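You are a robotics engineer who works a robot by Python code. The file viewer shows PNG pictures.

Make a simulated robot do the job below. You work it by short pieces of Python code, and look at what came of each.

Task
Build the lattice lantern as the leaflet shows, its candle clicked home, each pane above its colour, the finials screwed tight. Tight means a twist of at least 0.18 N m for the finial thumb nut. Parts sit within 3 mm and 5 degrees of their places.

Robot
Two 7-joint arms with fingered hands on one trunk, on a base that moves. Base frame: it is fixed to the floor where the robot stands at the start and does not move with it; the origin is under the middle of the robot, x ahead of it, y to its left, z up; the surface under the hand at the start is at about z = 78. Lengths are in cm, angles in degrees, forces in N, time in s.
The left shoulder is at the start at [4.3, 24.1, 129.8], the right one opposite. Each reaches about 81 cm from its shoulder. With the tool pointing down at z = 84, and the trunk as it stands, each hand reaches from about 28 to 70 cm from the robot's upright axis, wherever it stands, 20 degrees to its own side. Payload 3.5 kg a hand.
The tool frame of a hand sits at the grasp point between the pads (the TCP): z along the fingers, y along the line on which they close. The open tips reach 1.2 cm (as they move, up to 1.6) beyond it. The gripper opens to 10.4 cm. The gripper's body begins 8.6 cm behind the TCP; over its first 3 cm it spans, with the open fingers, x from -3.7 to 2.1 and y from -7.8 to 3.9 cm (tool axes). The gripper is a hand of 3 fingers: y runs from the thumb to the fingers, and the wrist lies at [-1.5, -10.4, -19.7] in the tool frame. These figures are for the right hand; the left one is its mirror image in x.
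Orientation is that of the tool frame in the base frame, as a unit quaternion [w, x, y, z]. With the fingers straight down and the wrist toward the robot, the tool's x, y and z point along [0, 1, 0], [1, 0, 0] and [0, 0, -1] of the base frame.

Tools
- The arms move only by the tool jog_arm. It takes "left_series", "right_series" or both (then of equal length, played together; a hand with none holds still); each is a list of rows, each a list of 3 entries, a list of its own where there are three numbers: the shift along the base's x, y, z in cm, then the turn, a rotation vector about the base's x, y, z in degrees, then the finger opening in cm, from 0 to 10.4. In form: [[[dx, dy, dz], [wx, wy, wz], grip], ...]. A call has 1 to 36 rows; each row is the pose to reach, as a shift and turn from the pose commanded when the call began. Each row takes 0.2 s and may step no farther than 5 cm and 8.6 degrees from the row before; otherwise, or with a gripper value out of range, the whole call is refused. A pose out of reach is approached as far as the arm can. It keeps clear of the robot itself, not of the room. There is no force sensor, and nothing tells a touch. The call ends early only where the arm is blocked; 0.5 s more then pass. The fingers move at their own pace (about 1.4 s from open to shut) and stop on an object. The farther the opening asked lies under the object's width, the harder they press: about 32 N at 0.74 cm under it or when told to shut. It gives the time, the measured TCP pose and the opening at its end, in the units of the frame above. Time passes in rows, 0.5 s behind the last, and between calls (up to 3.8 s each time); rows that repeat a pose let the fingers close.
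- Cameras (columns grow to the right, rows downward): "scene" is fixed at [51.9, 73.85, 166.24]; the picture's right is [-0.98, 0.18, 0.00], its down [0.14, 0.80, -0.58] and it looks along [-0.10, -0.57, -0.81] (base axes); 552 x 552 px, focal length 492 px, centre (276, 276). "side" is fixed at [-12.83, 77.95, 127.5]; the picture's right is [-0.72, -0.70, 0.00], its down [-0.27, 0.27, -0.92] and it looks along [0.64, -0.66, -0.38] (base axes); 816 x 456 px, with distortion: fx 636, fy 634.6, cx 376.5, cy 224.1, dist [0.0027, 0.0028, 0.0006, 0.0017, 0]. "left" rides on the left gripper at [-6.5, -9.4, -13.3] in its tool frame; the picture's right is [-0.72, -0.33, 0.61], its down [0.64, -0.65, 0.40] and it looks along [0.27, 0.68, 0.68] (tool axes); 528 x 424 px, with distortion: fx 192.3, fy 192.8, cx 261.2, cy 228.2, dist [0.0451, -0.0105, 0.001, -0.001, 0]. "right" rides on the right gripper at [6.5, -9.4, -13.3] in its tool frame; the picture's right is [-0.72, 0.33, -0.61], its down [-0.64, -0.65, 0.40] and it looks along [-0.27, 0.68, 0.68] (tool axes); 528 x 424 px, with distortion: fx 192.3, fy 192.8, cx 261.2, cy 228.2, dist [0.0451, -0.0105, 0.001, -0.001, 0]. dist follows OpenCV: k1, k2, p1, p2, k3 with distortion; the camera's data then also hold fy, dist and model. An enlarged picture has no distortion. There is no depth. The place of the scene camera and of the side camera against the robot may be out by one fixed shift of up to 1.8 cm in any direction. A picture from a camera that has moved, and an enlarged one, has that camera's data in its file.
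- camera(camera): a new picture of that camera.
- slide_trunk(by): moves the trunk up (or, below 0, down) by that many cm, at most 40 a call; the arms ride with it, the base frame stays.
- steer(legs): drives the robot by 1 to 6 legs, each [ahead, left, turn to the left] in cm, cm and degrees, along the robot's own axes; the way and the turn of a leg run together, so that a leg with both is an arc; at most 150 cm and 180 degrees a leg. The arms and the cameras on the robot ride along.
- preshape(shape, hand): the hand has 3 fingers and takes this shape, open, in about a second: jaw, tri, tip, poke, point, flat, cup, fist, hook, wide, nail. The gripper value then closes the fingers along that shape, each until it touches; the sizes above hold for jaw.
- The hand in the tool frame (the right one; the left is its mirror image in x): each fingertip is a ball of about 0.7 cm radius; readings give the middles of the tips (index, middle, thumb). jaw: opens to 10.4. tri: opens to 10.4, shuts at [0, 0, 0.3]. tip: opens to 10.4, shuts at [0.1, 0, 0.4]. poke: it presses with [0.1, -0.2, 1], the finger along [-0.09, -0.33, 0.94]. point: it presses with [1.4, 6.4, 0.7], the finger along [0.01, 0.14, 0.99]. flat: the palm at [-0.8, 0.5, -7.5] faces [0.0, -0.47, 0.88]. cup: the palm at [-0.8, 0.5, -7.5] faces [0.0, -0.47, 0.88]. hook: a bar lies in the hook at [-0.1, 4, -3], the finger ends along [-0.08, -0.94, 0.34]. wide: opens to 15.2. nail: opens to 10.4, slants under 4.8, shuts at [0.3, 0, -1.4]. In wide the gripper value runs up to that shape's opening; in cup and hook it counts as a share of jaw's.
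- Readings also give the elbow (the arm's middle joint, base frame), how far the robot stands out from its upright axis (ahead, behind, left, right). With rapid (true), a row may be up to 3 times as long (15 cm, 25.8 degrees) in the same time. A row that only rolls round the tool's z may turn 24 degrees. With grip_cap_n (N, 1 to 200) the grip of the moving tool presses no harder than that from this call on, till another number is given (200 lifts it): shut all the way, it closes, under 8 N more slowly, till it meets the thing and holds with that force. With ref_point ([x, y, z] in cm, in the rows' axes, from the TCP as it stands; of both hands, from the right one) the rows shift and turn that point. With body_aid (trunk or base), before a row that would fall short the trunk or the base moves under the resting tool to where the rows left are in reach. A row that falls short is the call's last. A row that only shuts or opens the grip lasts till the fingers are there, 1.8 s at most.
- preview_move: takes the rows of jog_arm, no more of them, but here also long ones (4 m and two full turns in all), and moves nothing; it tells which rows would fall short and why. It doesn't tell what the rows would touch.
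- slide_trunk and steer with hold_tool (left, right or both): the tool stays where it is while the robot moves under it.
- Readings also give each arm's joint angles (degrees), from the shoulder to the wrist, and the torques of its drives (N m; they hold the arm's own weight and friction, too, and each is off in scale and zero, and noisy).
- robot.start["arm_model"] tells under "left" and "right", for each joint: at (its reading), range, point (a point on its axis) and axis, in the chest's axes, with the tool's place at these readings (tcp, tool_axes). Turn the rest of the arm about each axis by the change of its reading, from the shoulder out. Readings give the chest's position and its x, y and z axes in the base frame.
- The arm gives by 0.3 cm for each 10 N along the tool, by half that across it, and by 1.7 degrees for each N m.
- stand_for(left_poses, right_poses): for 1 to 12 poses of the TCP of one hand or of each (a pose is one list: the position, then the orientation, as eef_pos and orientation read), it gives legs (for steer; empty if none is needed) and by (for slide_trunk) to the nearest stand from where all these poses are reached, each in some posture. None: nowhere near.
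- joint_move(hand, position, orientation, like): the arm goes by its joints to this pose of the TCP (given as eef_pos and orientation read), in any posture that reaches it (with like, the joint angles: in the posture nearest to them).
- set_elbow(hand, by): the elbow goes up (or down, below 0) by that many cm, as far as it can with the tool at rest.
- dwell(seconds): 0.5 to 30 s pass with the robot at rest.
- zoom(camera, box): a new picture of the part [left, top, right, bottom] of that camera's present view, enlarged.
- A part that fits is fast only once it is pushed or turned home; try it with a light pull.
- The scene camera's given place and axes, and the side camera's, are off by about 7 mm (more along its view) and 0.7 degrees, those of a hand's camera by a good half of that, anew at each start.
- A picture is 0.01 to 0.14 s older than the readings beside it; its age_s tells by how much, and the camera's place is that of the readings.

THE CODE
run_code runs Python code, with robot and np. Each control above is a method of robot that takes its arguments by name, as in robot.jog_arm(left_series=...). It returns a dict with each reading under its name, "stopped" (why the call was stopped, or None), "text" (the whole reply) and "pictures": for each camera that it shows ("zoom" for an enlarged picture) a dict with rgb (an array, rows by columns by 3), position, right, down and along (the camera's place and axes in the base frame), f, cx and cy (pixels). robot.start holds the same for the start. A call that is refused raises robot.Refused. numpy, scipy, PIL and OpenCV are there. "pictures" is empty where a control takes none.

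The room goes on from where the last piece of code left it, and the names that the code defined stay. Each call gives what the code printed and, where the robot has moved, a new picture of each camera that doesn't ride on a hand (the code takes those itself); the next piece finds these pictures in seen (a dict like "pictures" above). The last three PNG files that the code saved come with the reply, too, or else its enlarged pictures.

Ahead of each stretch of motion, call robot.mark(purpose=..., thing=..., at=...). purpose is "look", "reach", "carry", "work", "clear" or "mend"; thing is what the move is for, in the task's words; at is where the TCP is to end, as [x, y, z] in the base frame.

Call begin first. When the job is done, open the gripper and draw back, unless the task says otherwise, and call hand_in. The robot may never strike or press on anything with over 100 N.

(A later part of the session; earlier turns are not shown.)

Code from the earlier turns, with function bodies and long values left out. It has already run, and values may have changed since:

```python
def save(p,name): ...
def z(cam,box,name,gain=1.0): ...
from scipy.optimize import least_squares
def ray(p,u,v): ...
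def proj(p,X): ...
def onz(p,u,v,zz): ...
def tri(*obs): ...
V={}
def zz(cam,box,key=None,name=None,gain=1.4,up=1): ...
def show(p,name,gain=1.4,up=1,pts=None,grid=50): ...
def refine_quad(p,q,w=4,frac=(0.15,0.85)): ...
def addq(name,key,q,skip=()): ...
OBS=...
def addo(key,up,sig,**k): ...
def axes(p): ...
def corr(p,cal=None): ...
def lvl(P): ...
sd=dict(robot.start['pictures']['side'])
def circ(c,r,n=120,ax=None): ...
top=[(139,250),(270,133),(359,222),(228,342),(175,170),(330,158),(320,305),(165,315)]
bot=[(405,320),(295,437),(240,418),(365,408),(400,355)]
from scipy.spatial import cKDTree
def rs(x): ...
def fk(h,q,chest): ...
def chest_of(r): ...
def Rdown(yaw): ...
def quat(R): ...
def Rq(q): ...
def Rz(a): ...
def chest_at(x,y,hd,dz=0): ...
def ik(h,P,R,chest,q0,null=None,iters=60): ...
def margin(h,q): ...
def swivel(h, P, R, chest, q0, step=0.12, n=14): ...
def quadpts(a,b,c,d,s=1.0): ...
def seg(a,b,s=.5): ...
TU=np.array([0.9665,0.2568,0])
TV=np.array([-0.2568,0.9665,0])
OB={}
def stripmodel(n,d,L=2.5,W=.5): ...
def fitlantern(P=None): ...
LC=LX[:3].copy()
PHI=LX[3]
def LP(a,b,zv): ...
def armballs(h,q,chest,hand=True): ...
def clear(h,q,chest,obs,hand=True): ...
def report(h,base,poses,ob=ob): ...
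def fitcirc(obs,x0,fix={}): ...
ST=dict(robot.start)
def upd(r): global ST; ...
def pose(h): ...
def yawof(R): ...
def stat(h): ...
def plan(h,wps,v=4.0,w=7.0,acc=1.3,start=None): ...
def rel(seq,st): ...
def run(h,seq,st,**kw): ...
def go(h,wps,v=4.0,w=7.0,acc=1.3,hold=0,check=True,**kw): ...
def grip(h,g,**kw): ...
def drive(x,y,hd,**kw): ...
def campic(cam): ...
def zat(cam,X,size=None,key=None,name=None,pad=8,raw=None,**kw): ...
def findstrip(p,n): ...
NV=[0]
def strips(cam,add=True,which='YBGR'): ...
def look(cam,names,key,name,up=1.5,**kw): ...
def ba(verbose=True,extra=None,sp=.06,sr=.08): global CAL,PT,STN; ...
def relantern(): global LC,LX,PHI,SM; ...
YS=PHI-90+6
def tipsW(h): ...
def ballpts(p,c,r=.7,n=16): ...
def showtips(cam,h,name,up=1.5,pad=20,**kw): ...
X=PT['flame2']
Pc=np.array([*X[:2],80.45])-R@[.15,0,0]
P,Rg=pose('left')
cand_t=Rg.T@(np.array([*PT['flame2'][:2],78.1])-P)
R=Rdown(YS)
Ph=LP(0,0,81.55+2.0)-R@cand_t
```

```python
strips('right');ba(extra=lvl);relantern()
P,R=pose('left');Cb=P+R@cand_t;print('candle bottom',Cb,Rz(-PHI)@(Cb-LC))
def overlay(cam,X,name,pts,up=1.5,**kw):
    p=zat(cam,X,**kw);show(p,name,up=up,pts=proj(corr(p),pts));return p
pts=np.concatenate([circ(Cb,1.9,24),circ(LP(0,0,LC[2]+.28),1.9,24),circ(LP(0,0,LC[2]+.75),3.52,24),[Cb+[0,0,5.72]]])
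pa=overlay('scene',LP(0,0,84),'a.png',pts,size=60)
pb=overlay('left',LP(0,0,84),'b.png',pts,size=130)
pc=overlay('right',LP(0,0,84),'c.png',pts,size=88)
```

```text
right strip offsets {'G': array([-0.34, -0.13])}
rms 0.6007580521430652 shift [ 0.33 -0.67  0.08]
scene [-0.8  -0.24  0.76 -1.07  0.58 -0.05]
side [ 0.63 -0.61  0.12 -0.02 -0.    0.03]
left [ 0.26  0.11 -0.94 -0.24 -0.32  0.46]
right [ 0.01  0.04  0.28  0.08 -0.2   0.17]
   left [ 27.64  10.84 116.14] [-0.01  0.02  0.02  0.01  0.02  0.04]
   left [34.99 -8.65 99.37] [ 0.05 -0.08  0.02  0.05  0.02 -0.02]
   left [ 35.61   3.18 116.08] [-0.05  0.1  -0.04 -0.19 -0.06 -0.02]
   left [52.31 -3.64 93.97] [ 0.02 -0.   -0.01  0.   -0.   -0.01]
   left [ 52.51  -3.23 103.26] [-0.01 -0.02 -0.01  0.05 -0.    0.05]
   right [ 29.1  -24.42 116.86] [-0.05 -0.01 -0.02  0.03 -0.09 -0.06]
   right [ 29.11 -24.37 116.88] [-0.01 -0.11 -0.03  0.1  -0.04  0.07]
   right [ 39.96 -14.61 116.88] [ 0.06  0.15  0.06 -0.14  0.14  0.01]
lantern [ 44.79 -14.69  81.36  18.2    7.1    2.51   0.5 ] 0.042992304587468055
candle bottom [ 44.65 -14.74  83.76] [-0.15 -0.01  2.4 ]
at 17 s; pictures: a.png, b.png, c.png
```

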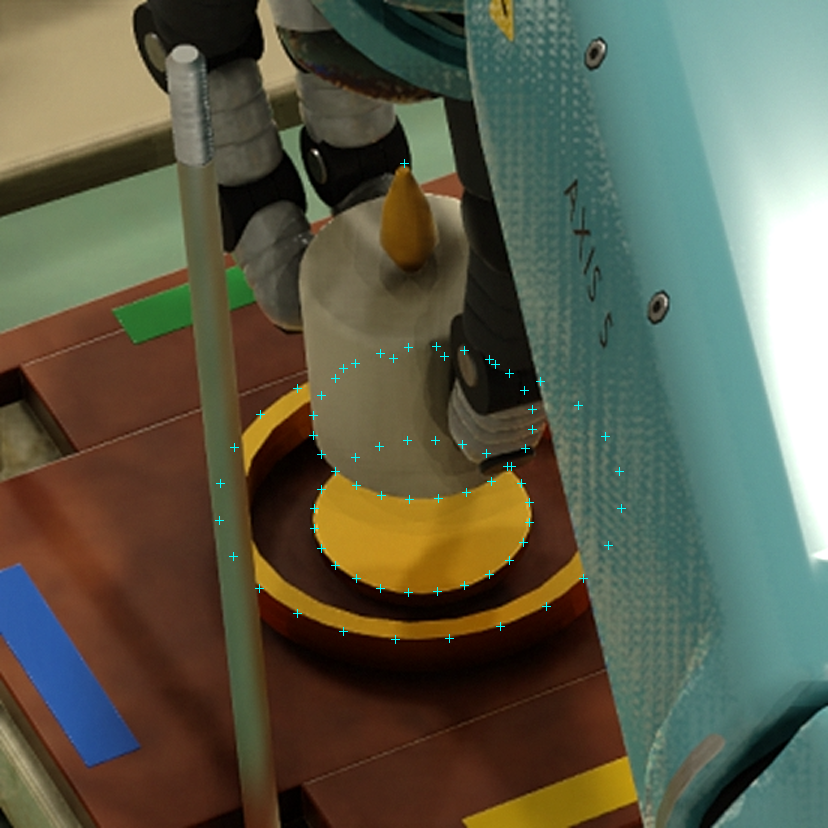

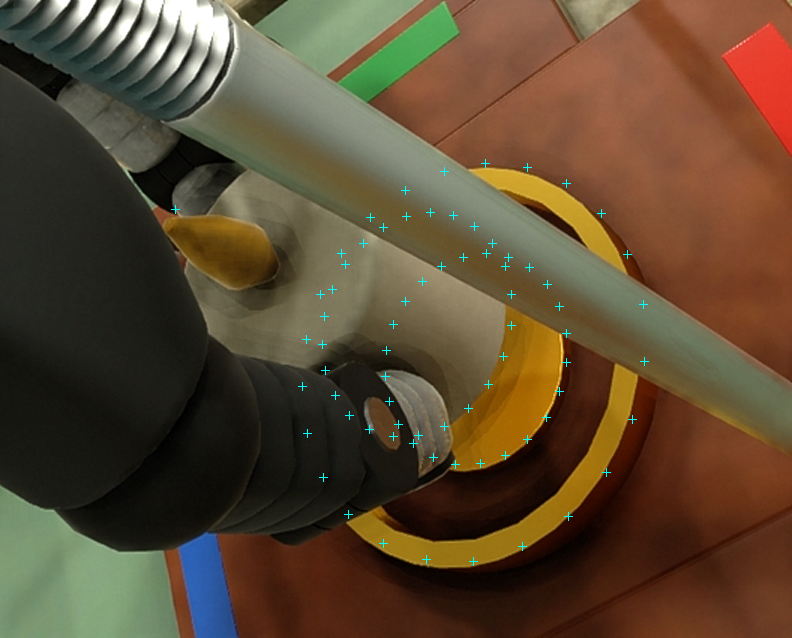

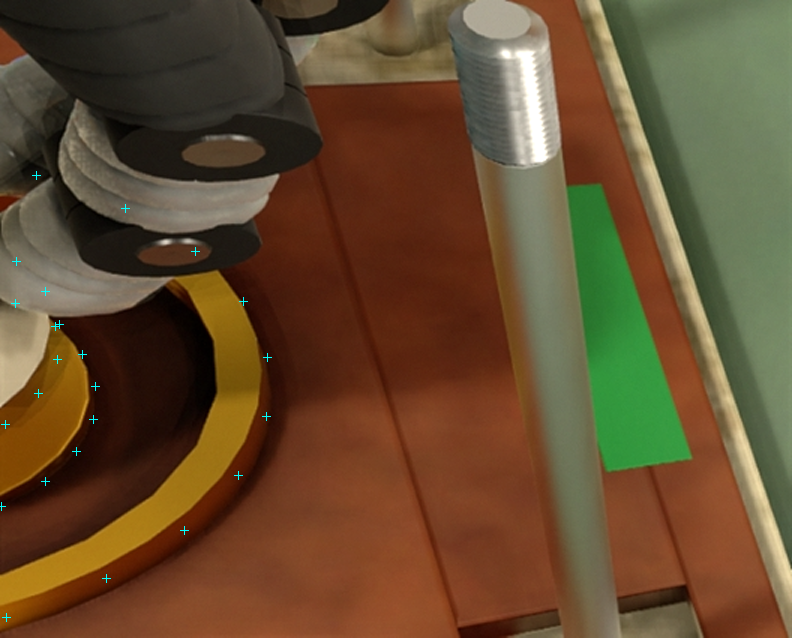

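```python
OBS[:]=[o for o in OBS if not (o[1].startswith('v') and V[o[1]]['cam']=='right')]
ba(extra=lvl,verbose=False);relantern()
tau0=np.array(ST['left_joint torques'])
def wrench(h,dtau):
    p,R,pts,axs=fk(h,ST[h+'_joint angles'],chest_of(ST));J=np.cross(axs,(p-pts)/100)
    w=np.array([1/.3,1/.3,1/.12,1/.12,1/.08,1/.06,1/.03])
    return -np.linalg.lstsq(J*w[:,None],np.array(dtau)*w,rcond=None)[0]
P,R=pose('left');Cb=P+R@cand_t;d=LP(0,0,LC[2]+.28)-Cb;print(d)
robot.mark(purpose='carry',thing='candle',at=(P+d).tolist())
go('left',[dict(P=P+[d[0],d[1],d[2]+.8],r=.5),dict(P=P+d+[0,0,-.45],v=.5)],v=1.5)
stat('left');print('F',wrench('left',np.array(ST['left_joint torques'])-tau0))
Cs=LP(0,0,LC[2]+.28)
pts=np.concatenate([circ(Cs,1.9,24),circ(LP(0,0,LC[2]+.75),3.52,24),[Cs+[0,0,5.72]]])
pa=overlay('scene',LP(0,0,84),'a.png',pts,size=60)
pb=overlay('left',LP(0,0,84),'b.png',pts,size=130)
```

```text
lantern [ 44.81 -14.71  81.38  18.22   7.1    2.51   0.5 ] 0.018323233538353634
[ 0.16  0.03 -2.1 ]
rows 4 err [-0.04 -0.25  0.25] [-0.02  0.11 -0.  ]
left t 17.9 P [ 44.72 -14.91  83.8 ] yaw -66.23 ztilt [-0.54 -0.23] w 3.11 elbow [39.04, 23.24, 103.03] 
   q [26.7, 12.7, -48.4, 89.9, 12.3, -61.3, 22.8] tau [5.9, -0.87, 1.3, 2.6, -0.36, 0.47, -0.02] 
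   tips [[-0.64, 1.97, 0.4], [1.05, 2.01, 0.24], [-0.07, -2.66, 0.24]] chest [8.95, 10.67, 129.95] base [7.49, 12.07, -39.1]
F [-1.87  5.1  10.09]
at 18 s; pictures: scene, side, a.png, b.png
```

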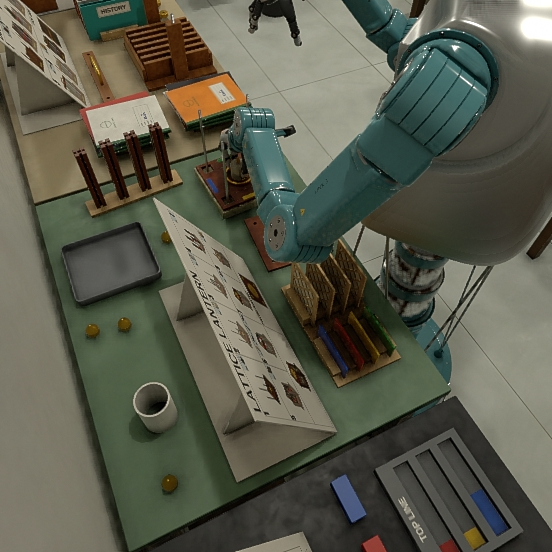

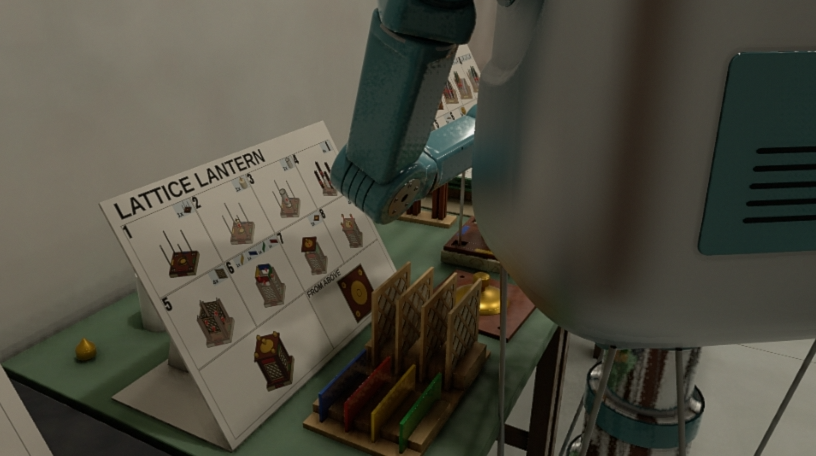

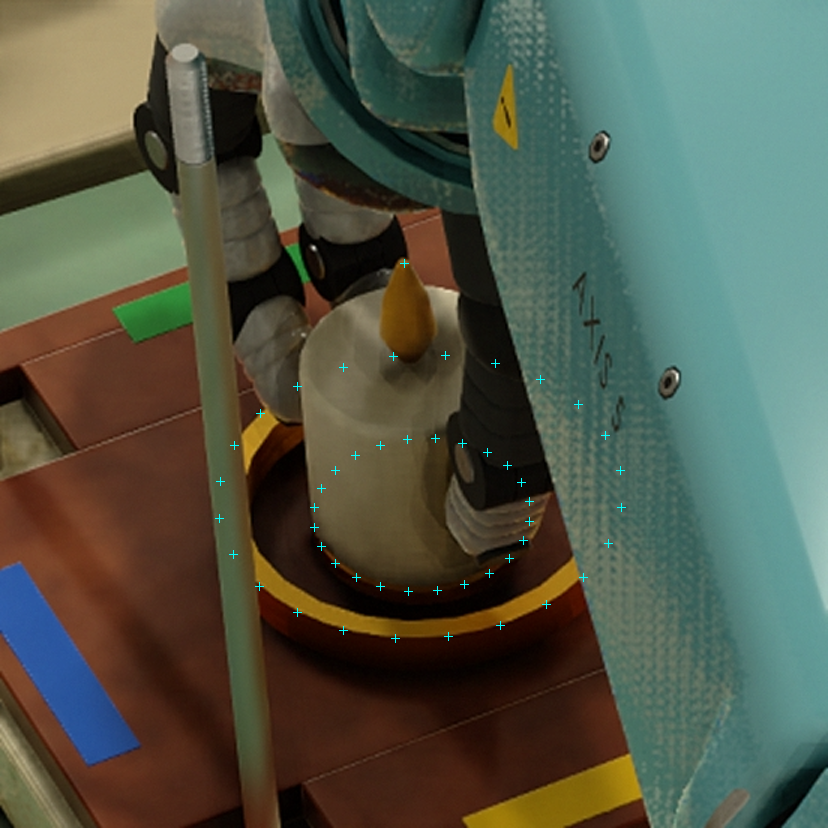

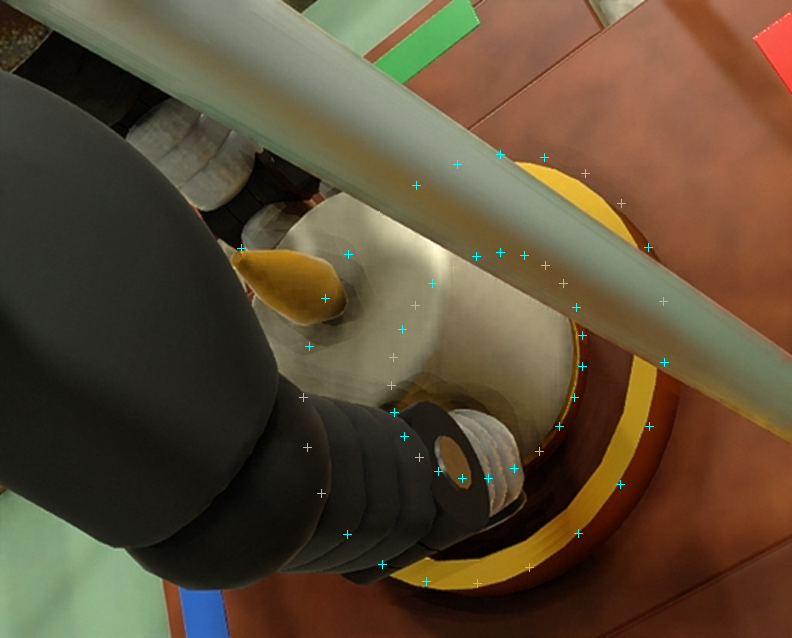

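```python
robot.mark(purpose='work',thing='candle',at=[44.8,-14.8,83.6])
r=upd(robot.jog_arm(left_series=[[[0,0,0],[0,0,0],0],[[0,0.05,-.12],[0,0,0],0],[[0,0.1,-.25],[0,0,0],0],[[0,0.1,-.38],[0,0,0],0]],grip_cap_n=10))
stat('left');print('F',wrench('left',np.array(ST['left_joint torques'])-tau0))
pa=overlay('scene',LP(0,0,84),'a.png',pts,size=60)
pb=overlay('left',LP(0,0,84),'b.png',pts,size=130)
```

```text
left t 18.9 P [ 44.82 -14.82  83.71] yaw -66.35 ztilt [-0.24 -0.52] w 2.99 elbow [39.03, 23.66, 103.16] 
   q [26.6, 12.7, -48.4, 89.8, 12.3, -60.9, 22.7] tau [4.44, 0.2, 0.94, 1.41, -0.3, -0.19, -0.04] 
   tips [[-0.64, 1.97, 0.4], [1.14, 1.96, 0.26], [-0.07, -2.66, 0.24]] chest [8.91, 10.7, 129.95] base [7.49, 12.07, -39.1]
F [-1.77  3.07 12.21]
at 19 s; pictures: scene, side, a.png, b.png
```

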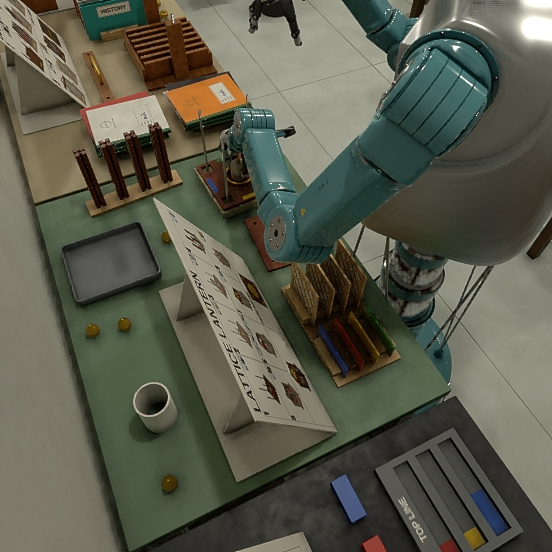

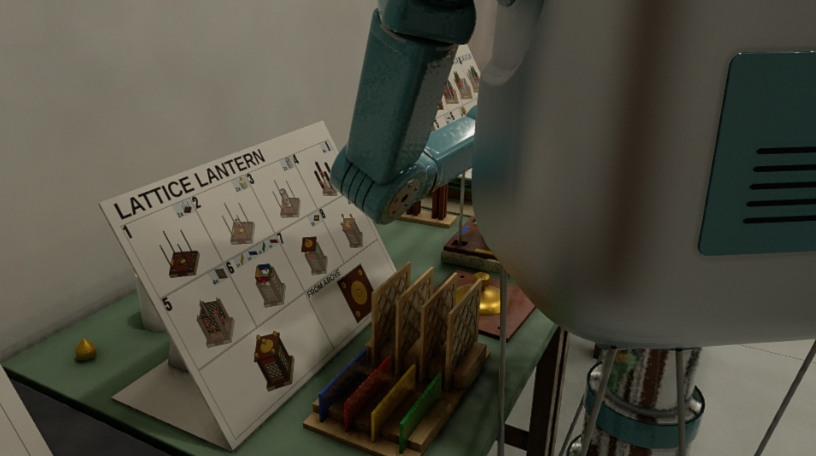

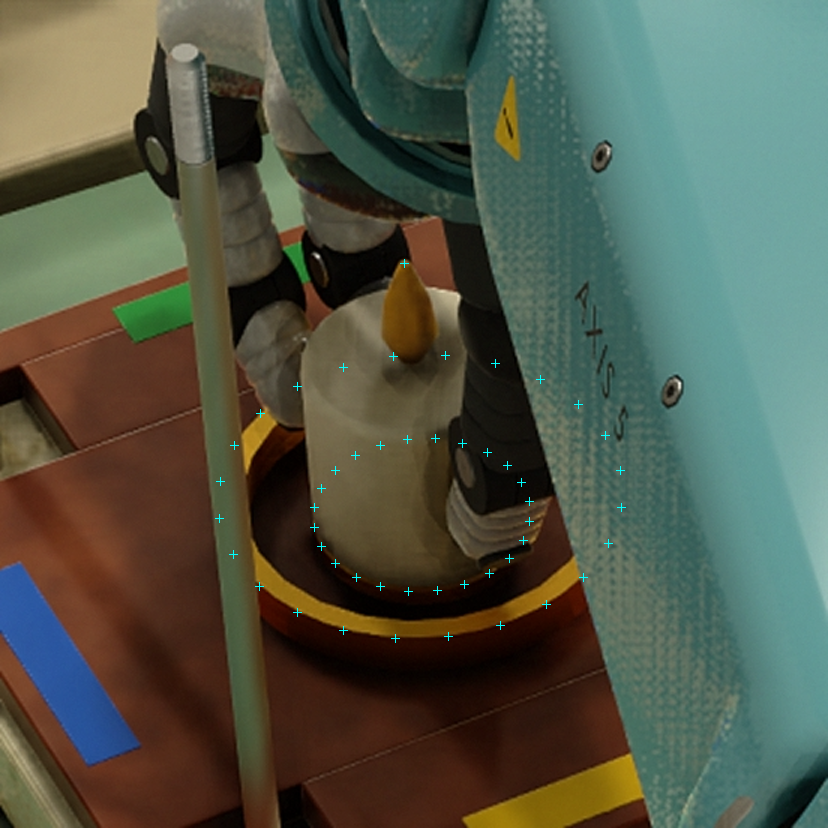

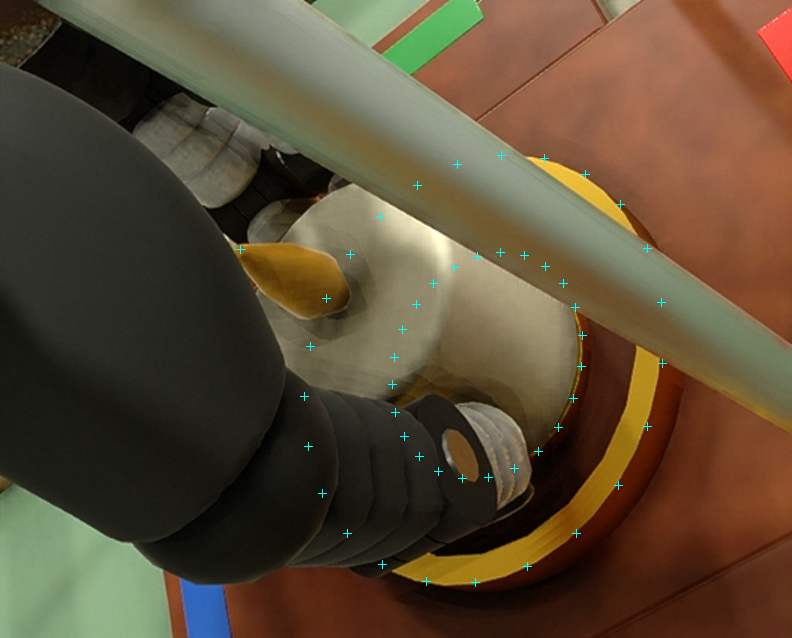

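```python
robot.mark(purpose='work',thing='candle',at=[44.8,-14.8,84.2])
r=upd(robot.jog_arm(left_series=[[[0,0,.25],[0,0,0],0],[[0,0,.5],[0,0,0],0],[[0,0,.75],[0,0,0],0],[[0,0,.95],[0,0,0],0]],grip_cap_n=3))
stat('left');print('F',wrench('left',np.array(ST['left_joint torques'])-tau0))
pa=overlay('scene',LP(0,0,84),'a.png',pts,size=60)
pb=overlay('left',LP(0,0,84),'b.png',pts,size=130)
```

```text
left t 20.2 P [ 44.86 -14.67  83.94] yaw -66.35 ztilt [-0.45 -0.09] w 3.08 elbow [39.13, 23.17, 102.73] 
   q [26.4, 13.0, -48.3, 90.6, 12.3, -61.7, 22.8] tau [7.61, 0.04, 2.45, 4.81, -0.49, 0.22, -0.07] 
   tips [[-0.63, 2.22, 0.41], [1.14, 2.11, 0.35], [0.02, -2.5, 0.32]] chest [9.23, 10.66, 130.08] base [7.5, 12.07, -39.1]
F [-1.1  -1.3   0.57]
at 20 s; pictures: scene, side, a.png, b.png
```

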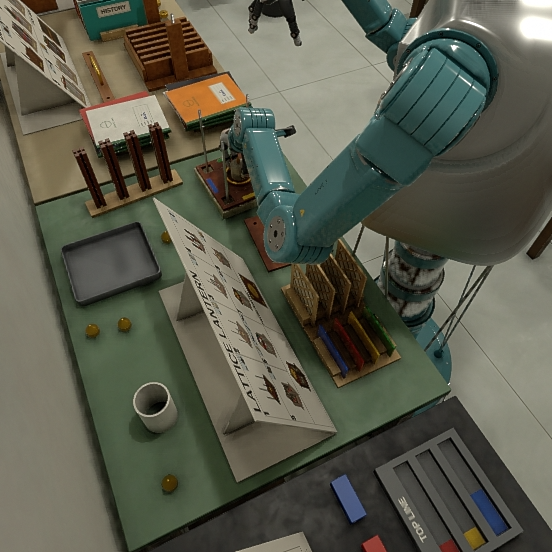

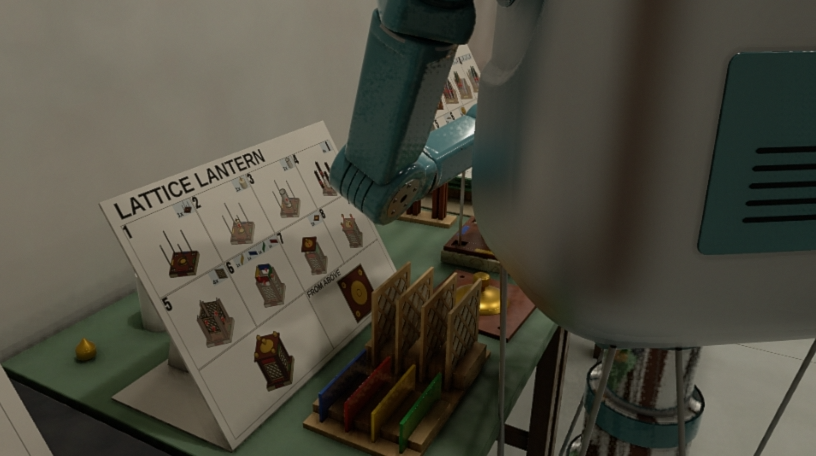

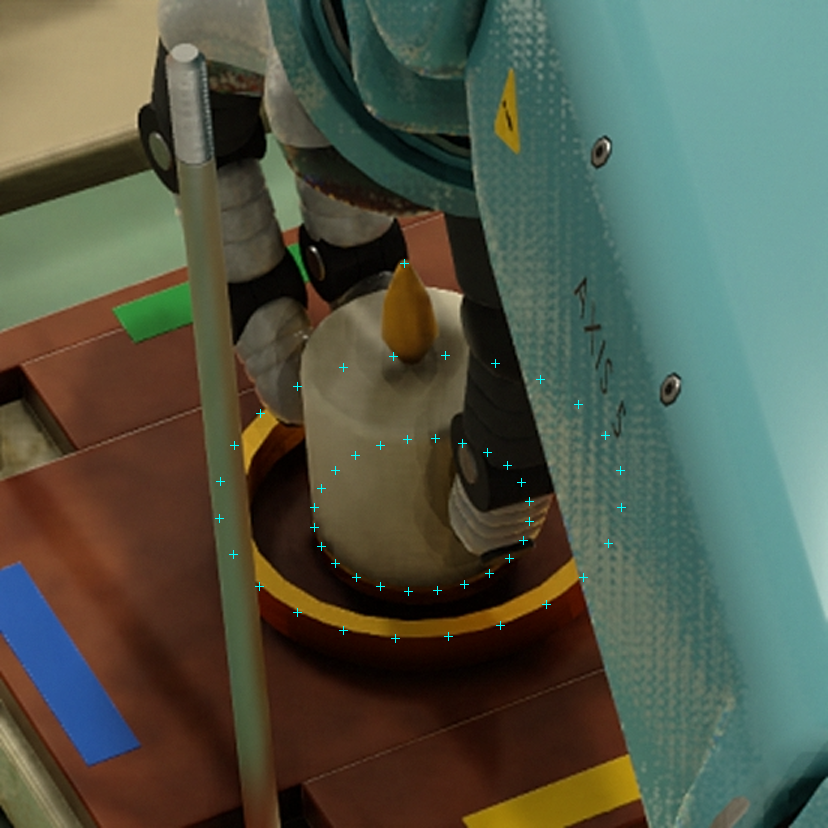

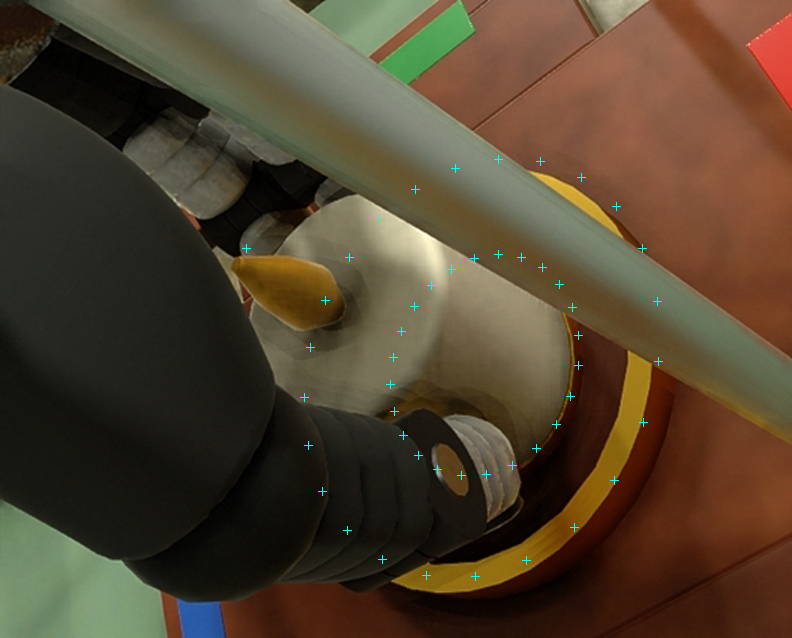

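```python
r=upd(robot.jog_arm(left_series=[[[0,0,.25],[0,0,0],0],[[0,0,.5],[0,0,0],0]]))
stat('left');print('F',wrench('left',np.array(ST['left_joint torques'])-tau0))
pa=overlay('scene',LP(0,0,84),'a.png',pts,size=60)
```

```text
left t 20.9 P [ 44.72 -14.63  84.38] yaw -66.24 ztilt [-0.47  0.02] w 3.11 elbow [39.12, 23.22, 103.29] 
   q [26.7, 13.0, -48.2, 91.5, 12.4, -62.8, 22.8] tau [9.45, -1.37, 2.92, 6.17, -0.33, 0.63, 0.02] 
   tips [[-0.63, 2.22, 0.41], [1.14, 2.11, 0.35], [0.02, -2.5, 0.32]] chest [9.25, 10.66, 130.08] base [7.5, 12.07, -39.1]
F [-0.39 -0.92 -3.11]
at 21 s; pictures: scene, side, a.png
```

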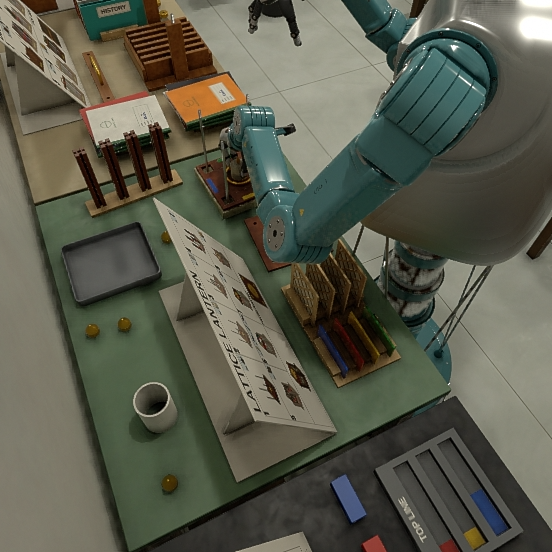

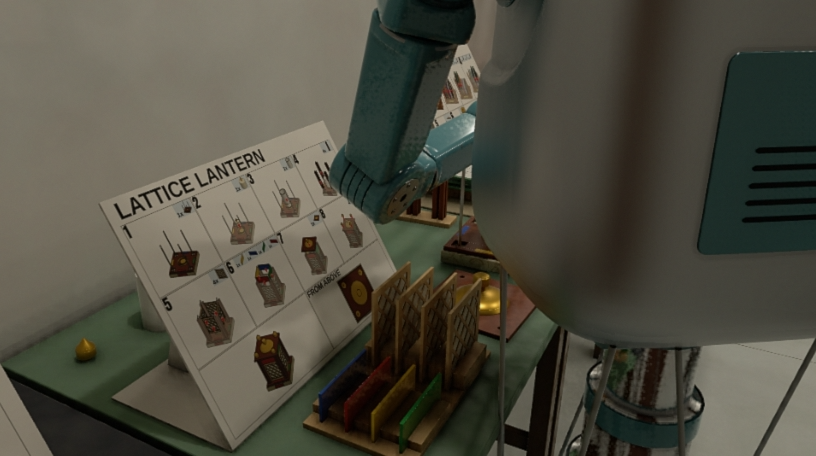

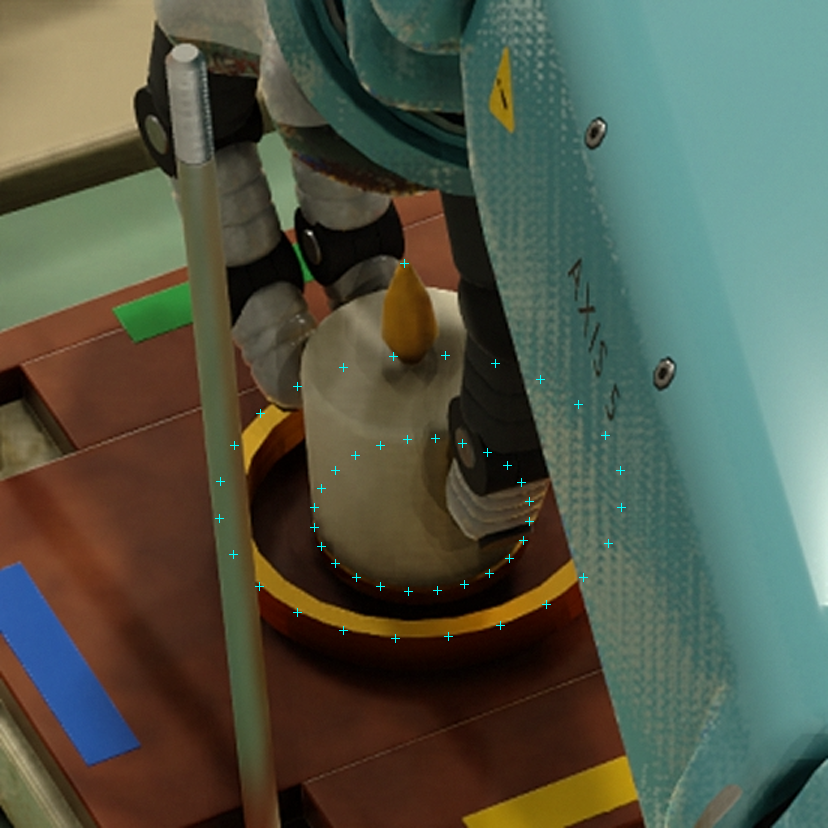

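```python
p=corr(V['s_chim'])
def rs(x):
    T=cKDTree(proj(p,circ([x[0],x[1],x[2]],x[3],2000)));B=cKDTree(proj(p,circ([x[0],x[1],78.15],x[3],2000)))
    return np.concatenate([T.query(top)[0],B.query(bot)[0]])
CHIM=least_squares(rs,[67,40.7,86,3],diff_step=1e-4).x;print(CHIM)
lA=PT['lf0'];lB=tri((corr(V['s_left']),231,263),(corr(sd),100,203))[0];lC=tri((corr(V['s_left']),413,288),(corr(V['d_left']),676,443))[0];lD=lC+lA-lB;print(lA,lB,lC)
OB['leaflet']=np.concatenate([quadpts(lA,lB,lC,lD),seg(lA-2*TU+5*TV-[0,0,3],[64.5,19,78.3]),seg(lB-2*TU-5*TV-[0,0,3],[56.7,48,78.3])])
ch=chest_of(ST)
def swv(h,q,ch):
    pts=fk(h,q,ch)[2];a=pts[5]-pts[1];a/=np.linalg.norm(a);e=pts[3]-pts[1];e-=a*(e@a);d=np.array([0,0,-1.]);d-=a*(d@a)
    return np.degrees(np.arctan2(np.cross(d,e)@a,d@e))
for q in ([12.6,9.8,-18.2,142.8,-0.3,-113.2,20.4],[31.4,12.3,-15.5,81.6,27.1,-69.1,-13.7],[32.0,12.9,-24.1,63.3,31.1,-50.1,-15.7],[14.2,20.1,-22.7,89.3,26.4,-54.8,-6.5],[27.5,13.2,-48.1,94.1,12.9,-65.7,23.3]): print(round(swv('left',q,ch)),end=' ')
print()
for yaw in (-75,-90,-105):
    Q=swivel('left',np.array([*CHIM[:2],84.9]),Rdown(yaw),ch,ST['left_joint angles'],n=30)
    Q=sorted(Q,key=lambda q:swv('left',q,ch))
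    print('yaw',yaw)
    for q in Q[::3]: print('  ',round(swv('left',q,ch)),q.round(),fk('left',q,ch)[2][3].round(),clear('left',q,ch,['leaflet','leaflet2']))
```

```text
[66.92 40.22 86.52  3.  ]
[ 61.84  12.27 104.78] [ 51.05  52.83 104.65] [36.41 48.92 78.41]
13 20 27 30 32 
yaw -75
   -133 [  84.   46.  147.   64.  -86.  -75. -153.] [ 55.  34. 124.] {'leaflet': 4.3, 'leaflet2': 18.4}
   -101 [  70.   34.  128.   64.  -60.  -91. -148.] [ 54.  30. 119.] {'leaflet': 4.2, 'leaflet2': 18.4}
   -70 [  54.   27.  110.   64.  -33. -103. -137.] [ 51.  28. 113.] {'leaflet': 0.6, 'leaflet2': 18.4}
   -41 [  38.   24.   91.   64.   -4. -109. -121.] [ 47.  30. 108.] {'leaflet': -2.5, 'leaflet2': 18.4}
   -12 [  22.   26.   73.   64.   25. -106. -105.] [ 43.  35. 106.] {'leaflet': -3.8, 'leaflet2': 18.4}
   18 [  7.  33.  55.  64.  53. -95. -92.] [ 40.  40. 106.] {'leaflet': -3.7, 'leaflet2': 16.5}
   50 [ -8.  44.  36.  64.  79. -79. -85.] [ 38.  47. 109.] {'leaflet': -2.1, 'leaflet2': 13.9}
   81 [-19.  58.  18.  64. 106. -62. -86.] [ 40.  51. 115.] {'leaflet': 0.7, 'leaflet2': 13.1}
   109 [-24.  72.  -2.  64. 135. -49. -95.] [ 43.  52. 120.] {'leaflet': 3.4, 'leaflet2': 14.5}
   128 [ -14.   81.  -28.   64.  158.  -44. -107.] [ 45.  51. 124.] {'leaflet': 4.3, 'leaflet2': 16.0}
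yaw -90
   -124 [  77.   44.  143.   54.  -88.  -83. -156.] [ 55.  33. 122.] {'leaflet': 6.8, 'leaflet2': 18.0}
   -92 [  64.   35.  122.   54.  -59.  -97. -152.] [ 53.  31. 117.] {'leaflet': 4.0, 'leaflet2': 18.0}
   -61 [  50.   30.  103.   54.  -30. -107. -142.] [ 50.  31. 112.] {'leaflet': 0.6, 'leaflet2': 18.0}
   -32 [  35.   29.   83.   54.    0. -111. -128.] [ 47.  33. 109.] {'leaflet': -1.8, 'leaflet2': 18.0}
   -3 [  21.   33.   64.   54.   30. -107. -114.] [ 44.  37. 107.] {'leaflet': -2.7, 'leaflet2': 18.0}
   27 [   8.   40.   44.   54.   60.  -97. -104.] [ 42.  42. 108.] {'leaflet': -2.3, 'leaflet2': 16.9}
   59 [  -3.   52.   24.   54.   88.  -83. -100.] [ 42.  47. 112.] {'leaflet': -0.3, 'leaflet2': 15.0}
   89 [  -8.   64.    1.   54.  115.  -69. -103.] [ 43.  49. 117.] {'leaflet': 2.6, 'leaflet2': 15.0}
   113 [  -1.   74.  -27.   54.  140.  -61. -110.] [ 45.  49. 120.] {'leaflet': 4.7, 'leaflet2': 16.4}
   128 [  18.   79.  -59.   54.  156.  -57. -117.] [ 47.  49. 122.] {'leaflet': 5.9, 'leaflet2': 17.5}
yaw -105
   -125 [  73.   46.  146.   42.  -97.  -87. -159.] [ 54.  35. 121.] {'leaflet': 6.9, 'leaflet2': 18.9}
   -93 [  63.   38.  123.   42.  -67.  -98. -158.] [ 53.  33. 117.] {'leaflet': 4.6, 'leaflet2': 18.9}
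   -62 [  50.   34.  101.   42.  -37. -107. -150.] [ 51.  33. 114.] {'leaflet': 2.0, 'leaflet2': 18.9}
   -33 [  38.   34.   80.   42.   -6. -111. -140.] [ 49.  34. 111.] {'leaflet': -0.1, 'leaflet2': 18.9}
   -3 [  27.   37.   59.   42.   26. -109. -128.] [ 47.  38. 110.] {'leaflet': -0.9, 'leaflet2': 18.9}
   27 [  16.   44.   38.   42.   56. -102. -119.] [ 45.  41. 111.] {'leaflet': -0.6, 'leaflet2': 18.8}
   58 [   9.   54.   14.   42.   85.  -91. -116.] [ 45.  45. 113.] {'leaflet': 1.1, 'leaflet2': 17.4}
   87 [   9.   64.  -13.   42.  112.  -81. -117.] [ 46.  46. 116.] {'leaflet': 3.4, 'leaflet2': 17.4}
   110 [  19.   71.  -44.   42.  135.  -74. -122.] [ 47.  47. 119.] {'leaflet': 5.2, 'leaflet2': 18.5}
   127 [  36.   74.  -76.   42.  153.  -70. -128.] [ 49.  46. 121.] {'leaflet': 6.4, 'leaflet2': 18.9}
at 21 s; pictures: none, as the robot has not moved
```

```python
for dz in (6,9,12,15):
  for yaw in (-75,-85,-95):
    c2=(ch[0]+[0,0,dz],ch[1])
    Q=swivel('left',np.array([*CHIM[:2],85.0]),Rdown(yaw),c2,[7,33,55,50,53,-95,-92],n=12)
    if not Q: print(dz,yaw,'no');continue
    Q=sorted(Q,key=lambda q:swv('left',q,c2))
    o=[]
    for s_ in (30,60,90):
        q=min(Q,key=lambda q:abs(swv('left',q,c2)-s_));o.append((round(swv('left',q,c2)),clear('left',q,c2,['leaflet'])['leaflet'],round(q[5])))
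    print(dz,yaw,'j4',round(Q[0][3]),o)
```

```text
6 -75 j4 48 [(28, -0.3, -82), (60, 1.0, -69), (89, 2.8, -58)]
6 -85 j4 38 [(30, 1.2, -85), (61, 2.3, -75), (90, 3.8, -66)]
6 -95 j4 23 [(31, 3.5, -87), (61, 4.0, -81), (89, 4.7, -75)]
9 -75 j4 34 [(27, 1.6, -77), (58, 2.3, -68), (87, 3.4, -60)]
9 -85 no
9 -95 no
12 -75 no
12 -85 no
12 -95 no
15 -75 no
15 -85 no
15 -95 no
at 21 s; pictures: none, as the robot has not moved
```

```python
P,R=pose('left')
robot.mark(purpose='clear',thing='candle',at=[P[0],P[1],108])
grip('left',5.2,grip_cap_n=200)
go('left',[dict(P=P+[0,0,19],g=6,r=3),dict(P=P+[2,5,24],g=8)])
robot.mark(purpose='reach',thing='chimney',at=[66.9,40.2,114])
r=upd(robot.slide_trunk(by=6));print(r['text'])
strips('left');strips('scene',add=False)
pa=overlay('scene',LP(0,0,84),'a.png',pts,size=92)
```

```text
rows 10 err [ 0.    0.09 -0.1 ] [-0.09 -0.14  0.  ]
time: 26.0
left_eef_pos: [46.75, -9.57, 114.02]
left_orientation: [0.001, 0.979, 0.206, 0.0]
left_width: 8.08
left_shape: jaw
left_fingertips: [[-0.54, 4.72, 0.41], [1.05, 4.7, 0.38], [0.01, -4.76, 0.3]]
left_joint angles: [43.1, 17.4, -35.2, 120.1, 31.9, -102.9, 24.9]
left_joint torques: [9.42, -0.42, 2.74, 2.82, -0.1, 0.51, -0.05]
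left_elbow: [45.86, 21.22, 115.22]
right_eef_pos: [32.56, -35.41, 109.54]
right_orientation: [-0.001, 0.902, 0.431, 0.001]
right_width: 10.36
right_shape: jaw
right_fingertips: [[0.61, 5.85, 0.36], [-1.07, 5.87, 0.42], [-0.01, -5.88, 0.26]]
right_joint angles: [29.4, 12.7, -12.2, 114.0, 10.4, -101.5, 16.5]
right_joint torques: [15.33, 1.26, 1.54, 3.73, -0.11, 0.64, 0.03]
right_elbow: [3.54, -23.25, 110.84]
trunk travel left (down, up): [-45.4, 30.0]
robot x, y, heading: [7.5, 12.07, -39.1]
stands out: [57.2, 24.0, 38.3, 36.0]
chest position: [8.37, 11.42, 135.9]
chest axes: [[0.7769, -0.6284, -0.0379], [0.6289, 0.7775, 0.0], [0.0295, -0.0238, 0.9993]]
left strip offsets {'Y': array([ 0.3 , -0.25]), 'B': array([ 0.3 , -0.24]), 'G': array([ 0.31, -0.24]), 'R': array([ 0.37, -0.4 ])}
scene strip offsets {}
at 26 s; pictures: scene, side, a.png
```

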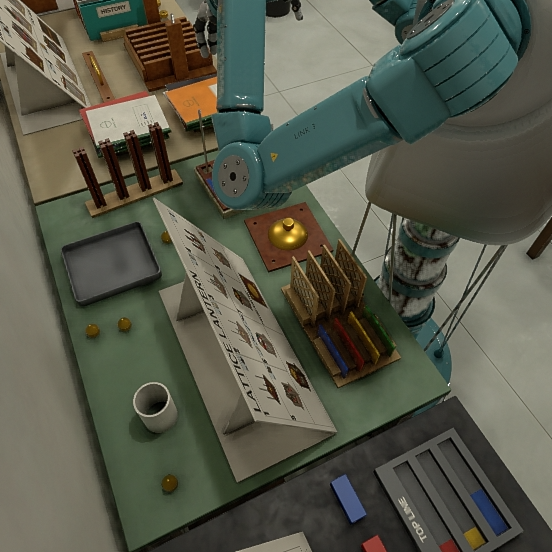

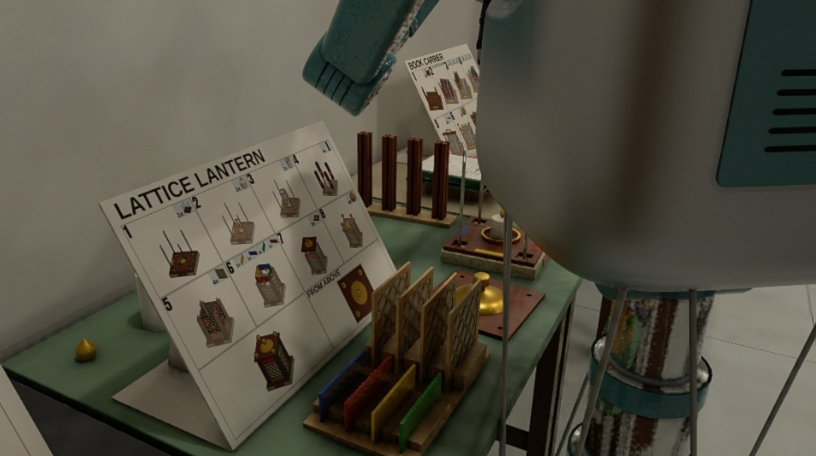

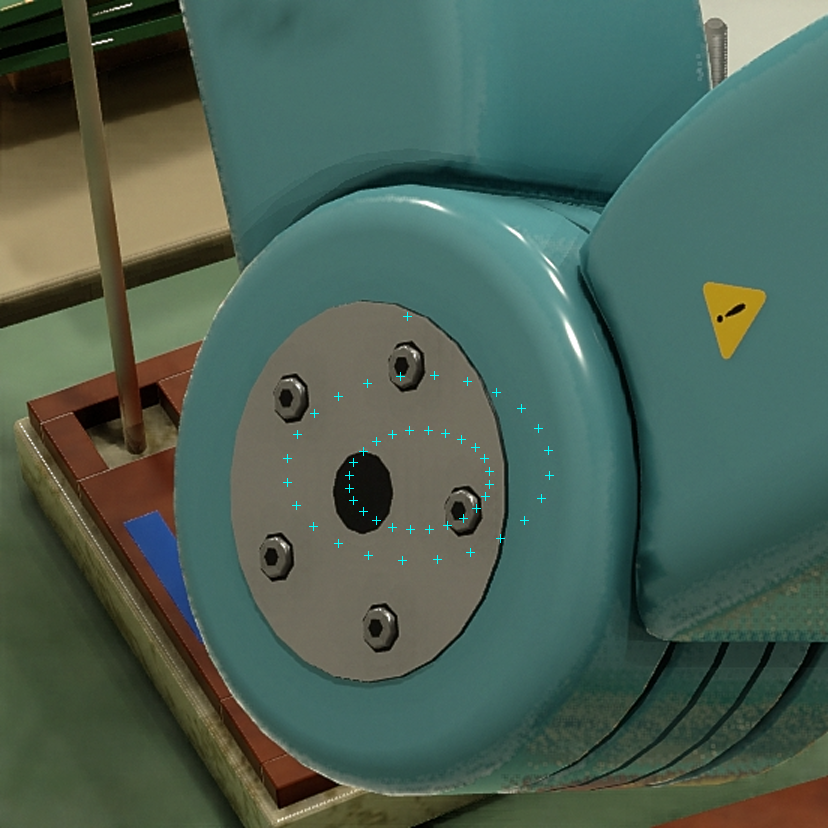

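```python
lastk=f'v{NV[0]}';OBS[:]=[o for o in OBS if o[1]!=lastk]
ba(extra=lvl,sp=.07,sr=.12);relantern()
ch=chest_of(ST);print(swv('left',ST['left_joint angles'],ch))
for yaw in (-80,-85,-90):
    Q=swivel('left',np.array([*CHIM[:2],85.0]),Rdown(yaw),ch,[7,33,55,50,53,-95,-92],n=12)
    if not Q: print(yaw,'no');continue
    o=[]
    for s_ in (30,60,90):
        q=min(Q,key=lambda q:abs(swv('left',q,ch)-s_));o.append((round(swv('left',q,ch)),clear('left',q,ch,['leaflet'])['leaflet'],q.round()))
    print(yaw,o)
show(campic('left'),'a.png',up=1.5)
zat('side',LP(0,0,84),size=136,name='b.png')
```

```text
rms 0.5505604588646764 shift [ 0.36 -0.79  0.08]
scene [-0.84 -0.29  0.92 -1.05  0.6  -0.09]
side [ 0.69 -0.71  0.27 -0.05 -0.   -0.03]
left [ 0.25  0.04 -0.93 -0.3  -0.2   0.41]
right [ 0.05  0.08  0.32  0.01 -0.16  0.07]
   left [ 27.64  10.84 116.14] [0.01 0.   0.03 0.01 0.   0.05]
   left [34.99 -8.65 99.37] [ 0.01 -0.08  0.04  0.09  0.   -0.01]
   left [ 35.61   3.18 116.08] [-0.04  0.08 -0.02 -0.18 -0.14 -0.02]
   left [ 37.06  -3.74 127.44] [ 0.04  0.03 -0.07 -0.1   0.19 -0.  ]
   left [52.31 -3.64 93.97] [ 0.01 -0.01 -0.01  0.02 -0.02 -0.04]
   left [ 52.51  -3.23 103.26] [-0.02 -0.03  0.01  0.08 -0.04  0.07]
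   right [ 29.1  -24.42 116.86] [-0.04 -0.08 -0.02  0.13 -0.15 -0.03]
   right [ 39.96 -14.61 116.88] [ 0.04  0.08  0.04 -0.13  0.11  0.04]
lantern [ 44.79 -14.74  81.41  18.24   7.09   2.5    0.5 ] 0.01477491230898309
34.27529442184189
-80 [(28, 0.4, array([  10.,   39.,   41.,   41.,   61.,  -83., -105.])), (59, 1.7, array([   3.,   48.,   16.,   41.,   89.,  -72., -102.])), (88, 3.2, array([   2.,   58.,  -10.,   41.,  117.,  -62., -104.]))]
-85 [(29, 1.3, array([  13.,   41.,   38.,   35.,   61.,  -85., -110.])), (59, 2.3, array([   7.,   50.,   12.,   35.,   90.,  -75., -108.])), (88, 3.7, array([   8.,   58.,  -16.,   35.,  118.,  -66., -110.]))]
-90 [(29, 2.5, array([  17.,   44.,   34.,   28.,   60.,  -85., -117.])), (59, 3.2, array([  14.,   50.,    7.,   28.,   89.,  -78., -115.])), (88, 4.1, array([  15.,   57.,  -22.,   28.,  117.,  -71., -117.]))]
at 26 s; pictures: a.png, b.png
```

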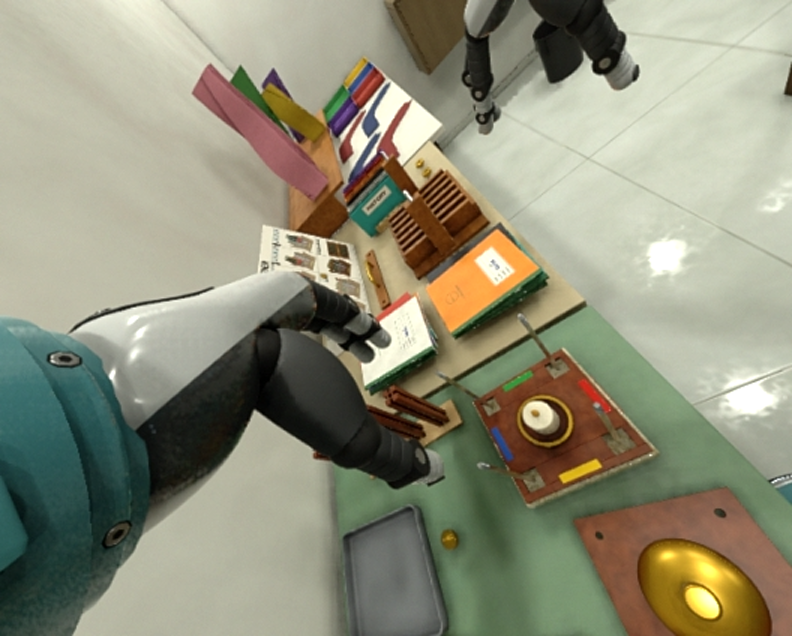

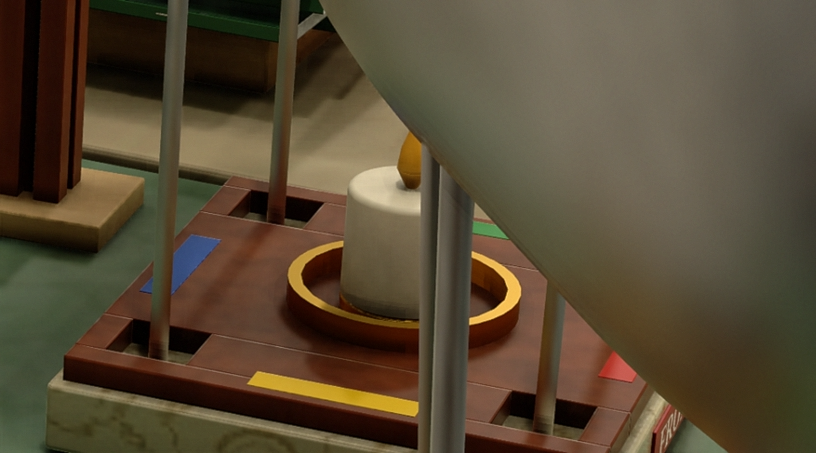

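```python
def iksw(h,P,R,ch,q0,sw):
    q,e=ik(h,P,R,ch,q0)
    for k in range(12):
        s=swv(h,q,ch)
        if abs(s-sw)<2 or e>.1: break
        p,Rr,pts,axs=fk(h,q,ch);J=np.concatenate([np.cross(axs,p-pts).T,20*axs.T]);v=np.linalg.svd(J)[2][-1]
        g=(swv(h,q+v,ch)-s);st=np.clip((sw-s)/g,-20,20)
        q2,e2=ik(h,P,R,ch,q+v*st,iters=15)
        if e2>.1: break
        q,e=q2,e2
    return q,e
def checkpath(h,seq,ob,sws=(20,35,60),every=2,ch=None,q0=None):
    ch=ch or chest_of(ST)
    for sw in sws:
        q=np.array(q0 if q0 is not None else ST[h+'_joint angles']);o=[]
        for P,R,g in seq[::-1][::every][::-1]:
            q,e=iksw(h,P,R,ch,q,sw if h=='left' else -sw);c=clear(h,q,ch,ob)
            o.append(f"{min(c.values()):.0f}/{margin(h,q):.0f}"+('!' if e>.1 else ''))
        print(sw,' '.join(o))
Rc=Rdown(-88);Pch=np.array([*CHIM[:2],85.0])-Rc@[.15,0,0]
W=[dict(P=[64,12,114],R=Rdown(-78),g=8.5,r=10),dict(P=Pch+[2,-1,27],R=Rc,g=8.5,r=6),dict(P=Pch+[0,0,9],g=8.5)]
seq,st=plan('left',W);print(len(seq));checkpath('left',seq,['leaflet','leaflet2','wall'])
print(robot.preview_move(left_series=rel(seq,st))['text'])
seq2,_=plan('left',[dict(P=Pch)],start=seq[-1][:2]);checkpath('left',seq2,['leaflet','leaflet2','wall'],every=1,q0=[14,50,7,28,89,-78,-115])
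```

```text
22
20 13/6 11/7 10/7 9/8 9/4 9/2 6/0 4/0 4/4 5/10 5/12
35 10/13 9/16 9/18 9/18 10/16 10/13 6/8 4/8 4/12 5/18 5/20
60 13/22 13/21 13/25 14/31 14/36 10/33 6/25 4/22 4/27 5/31 5/32
every row is in reach
left fingertips at the last pose, as now bent (base frame): [[66.3, 35.5, 93.9], [68.0, 35.5, 93.9], [66.6, 45.0, 94.0]]
20 4/13 4/16 2/20 2/24 2/26 2/27
35 5/20 4/22 3/25 2/28 2/30 2/31
60 5/32 5/33 4/35 3/37 3/33 3/31
at 26 s; pictures: scene, side
```

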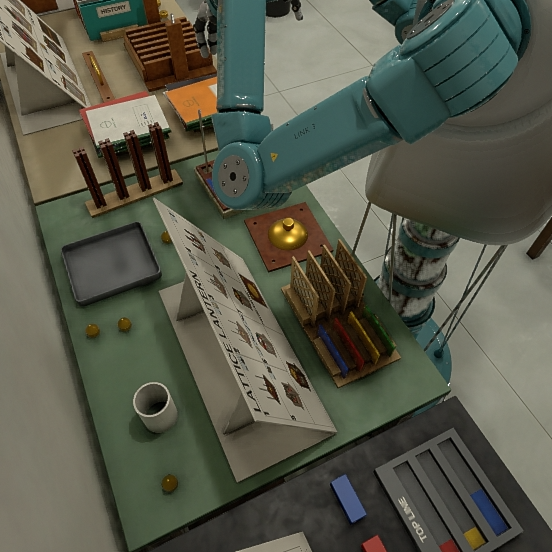

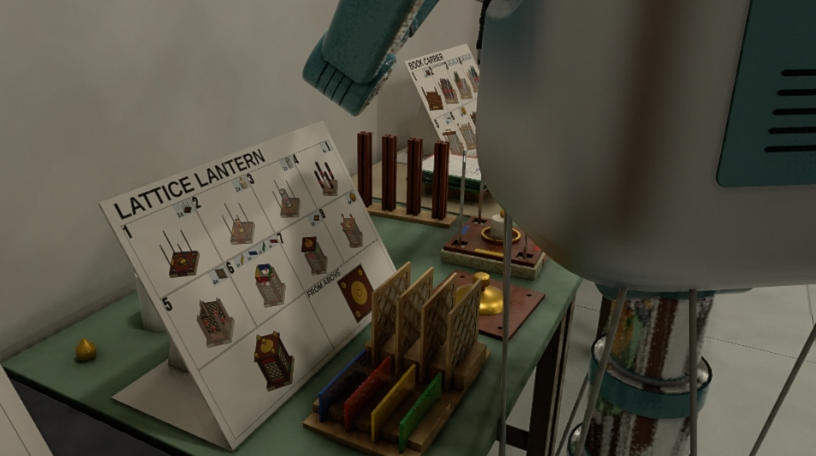

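```python
robot.mark(purpose='reach',thing='chimney',at=Pch.tolist())
go('left',W);stat('left');ch=chest_of(ST);print(swv('left',ST['left_joint angles'],ch),clear('left',ST['left_joint angles'],ch,['leaflet','leaflet2']))
pts=np.concatenate([circ([*CHIM[:3]],3,24),circ([*CHIM[:2],78.2],3,24)])
pa=overlay('left',pts,'a.png',pts,pad=15,key='l_ch')
show(campic('left'),'b.png',up=1.5)
```

```text
rows 22 err [-0.11 -0.11  0.34] [-0.    0.23  0.18]
left t 30.9 P [66.66 40.11 94.34] yaw -87.82 ztilt [-0.23 -0.  ] w 8.45 elbow [40.42, 47.26, 117.34] 
   q [-4.2, 49.3, 32.1, 61.4, 81.2, -88.7, -91.9] tau [2.75, 14.16, 2.79, 3.46, 0.86, -0.07, 0.02] 
   tips [[-0.58, 4.83, 0.37], [1.16, 4.89, 0.36], [-0.07, -4.87, 0.24]] chest [8.35, 11.45, 135.87] base [7.5, 12.07, -39.1]
49.991106594739605 {'leaflet': 6.4, 'leaflet2': 17.7}
at 31 s; pictures: scene, side, a.png, b.png
```

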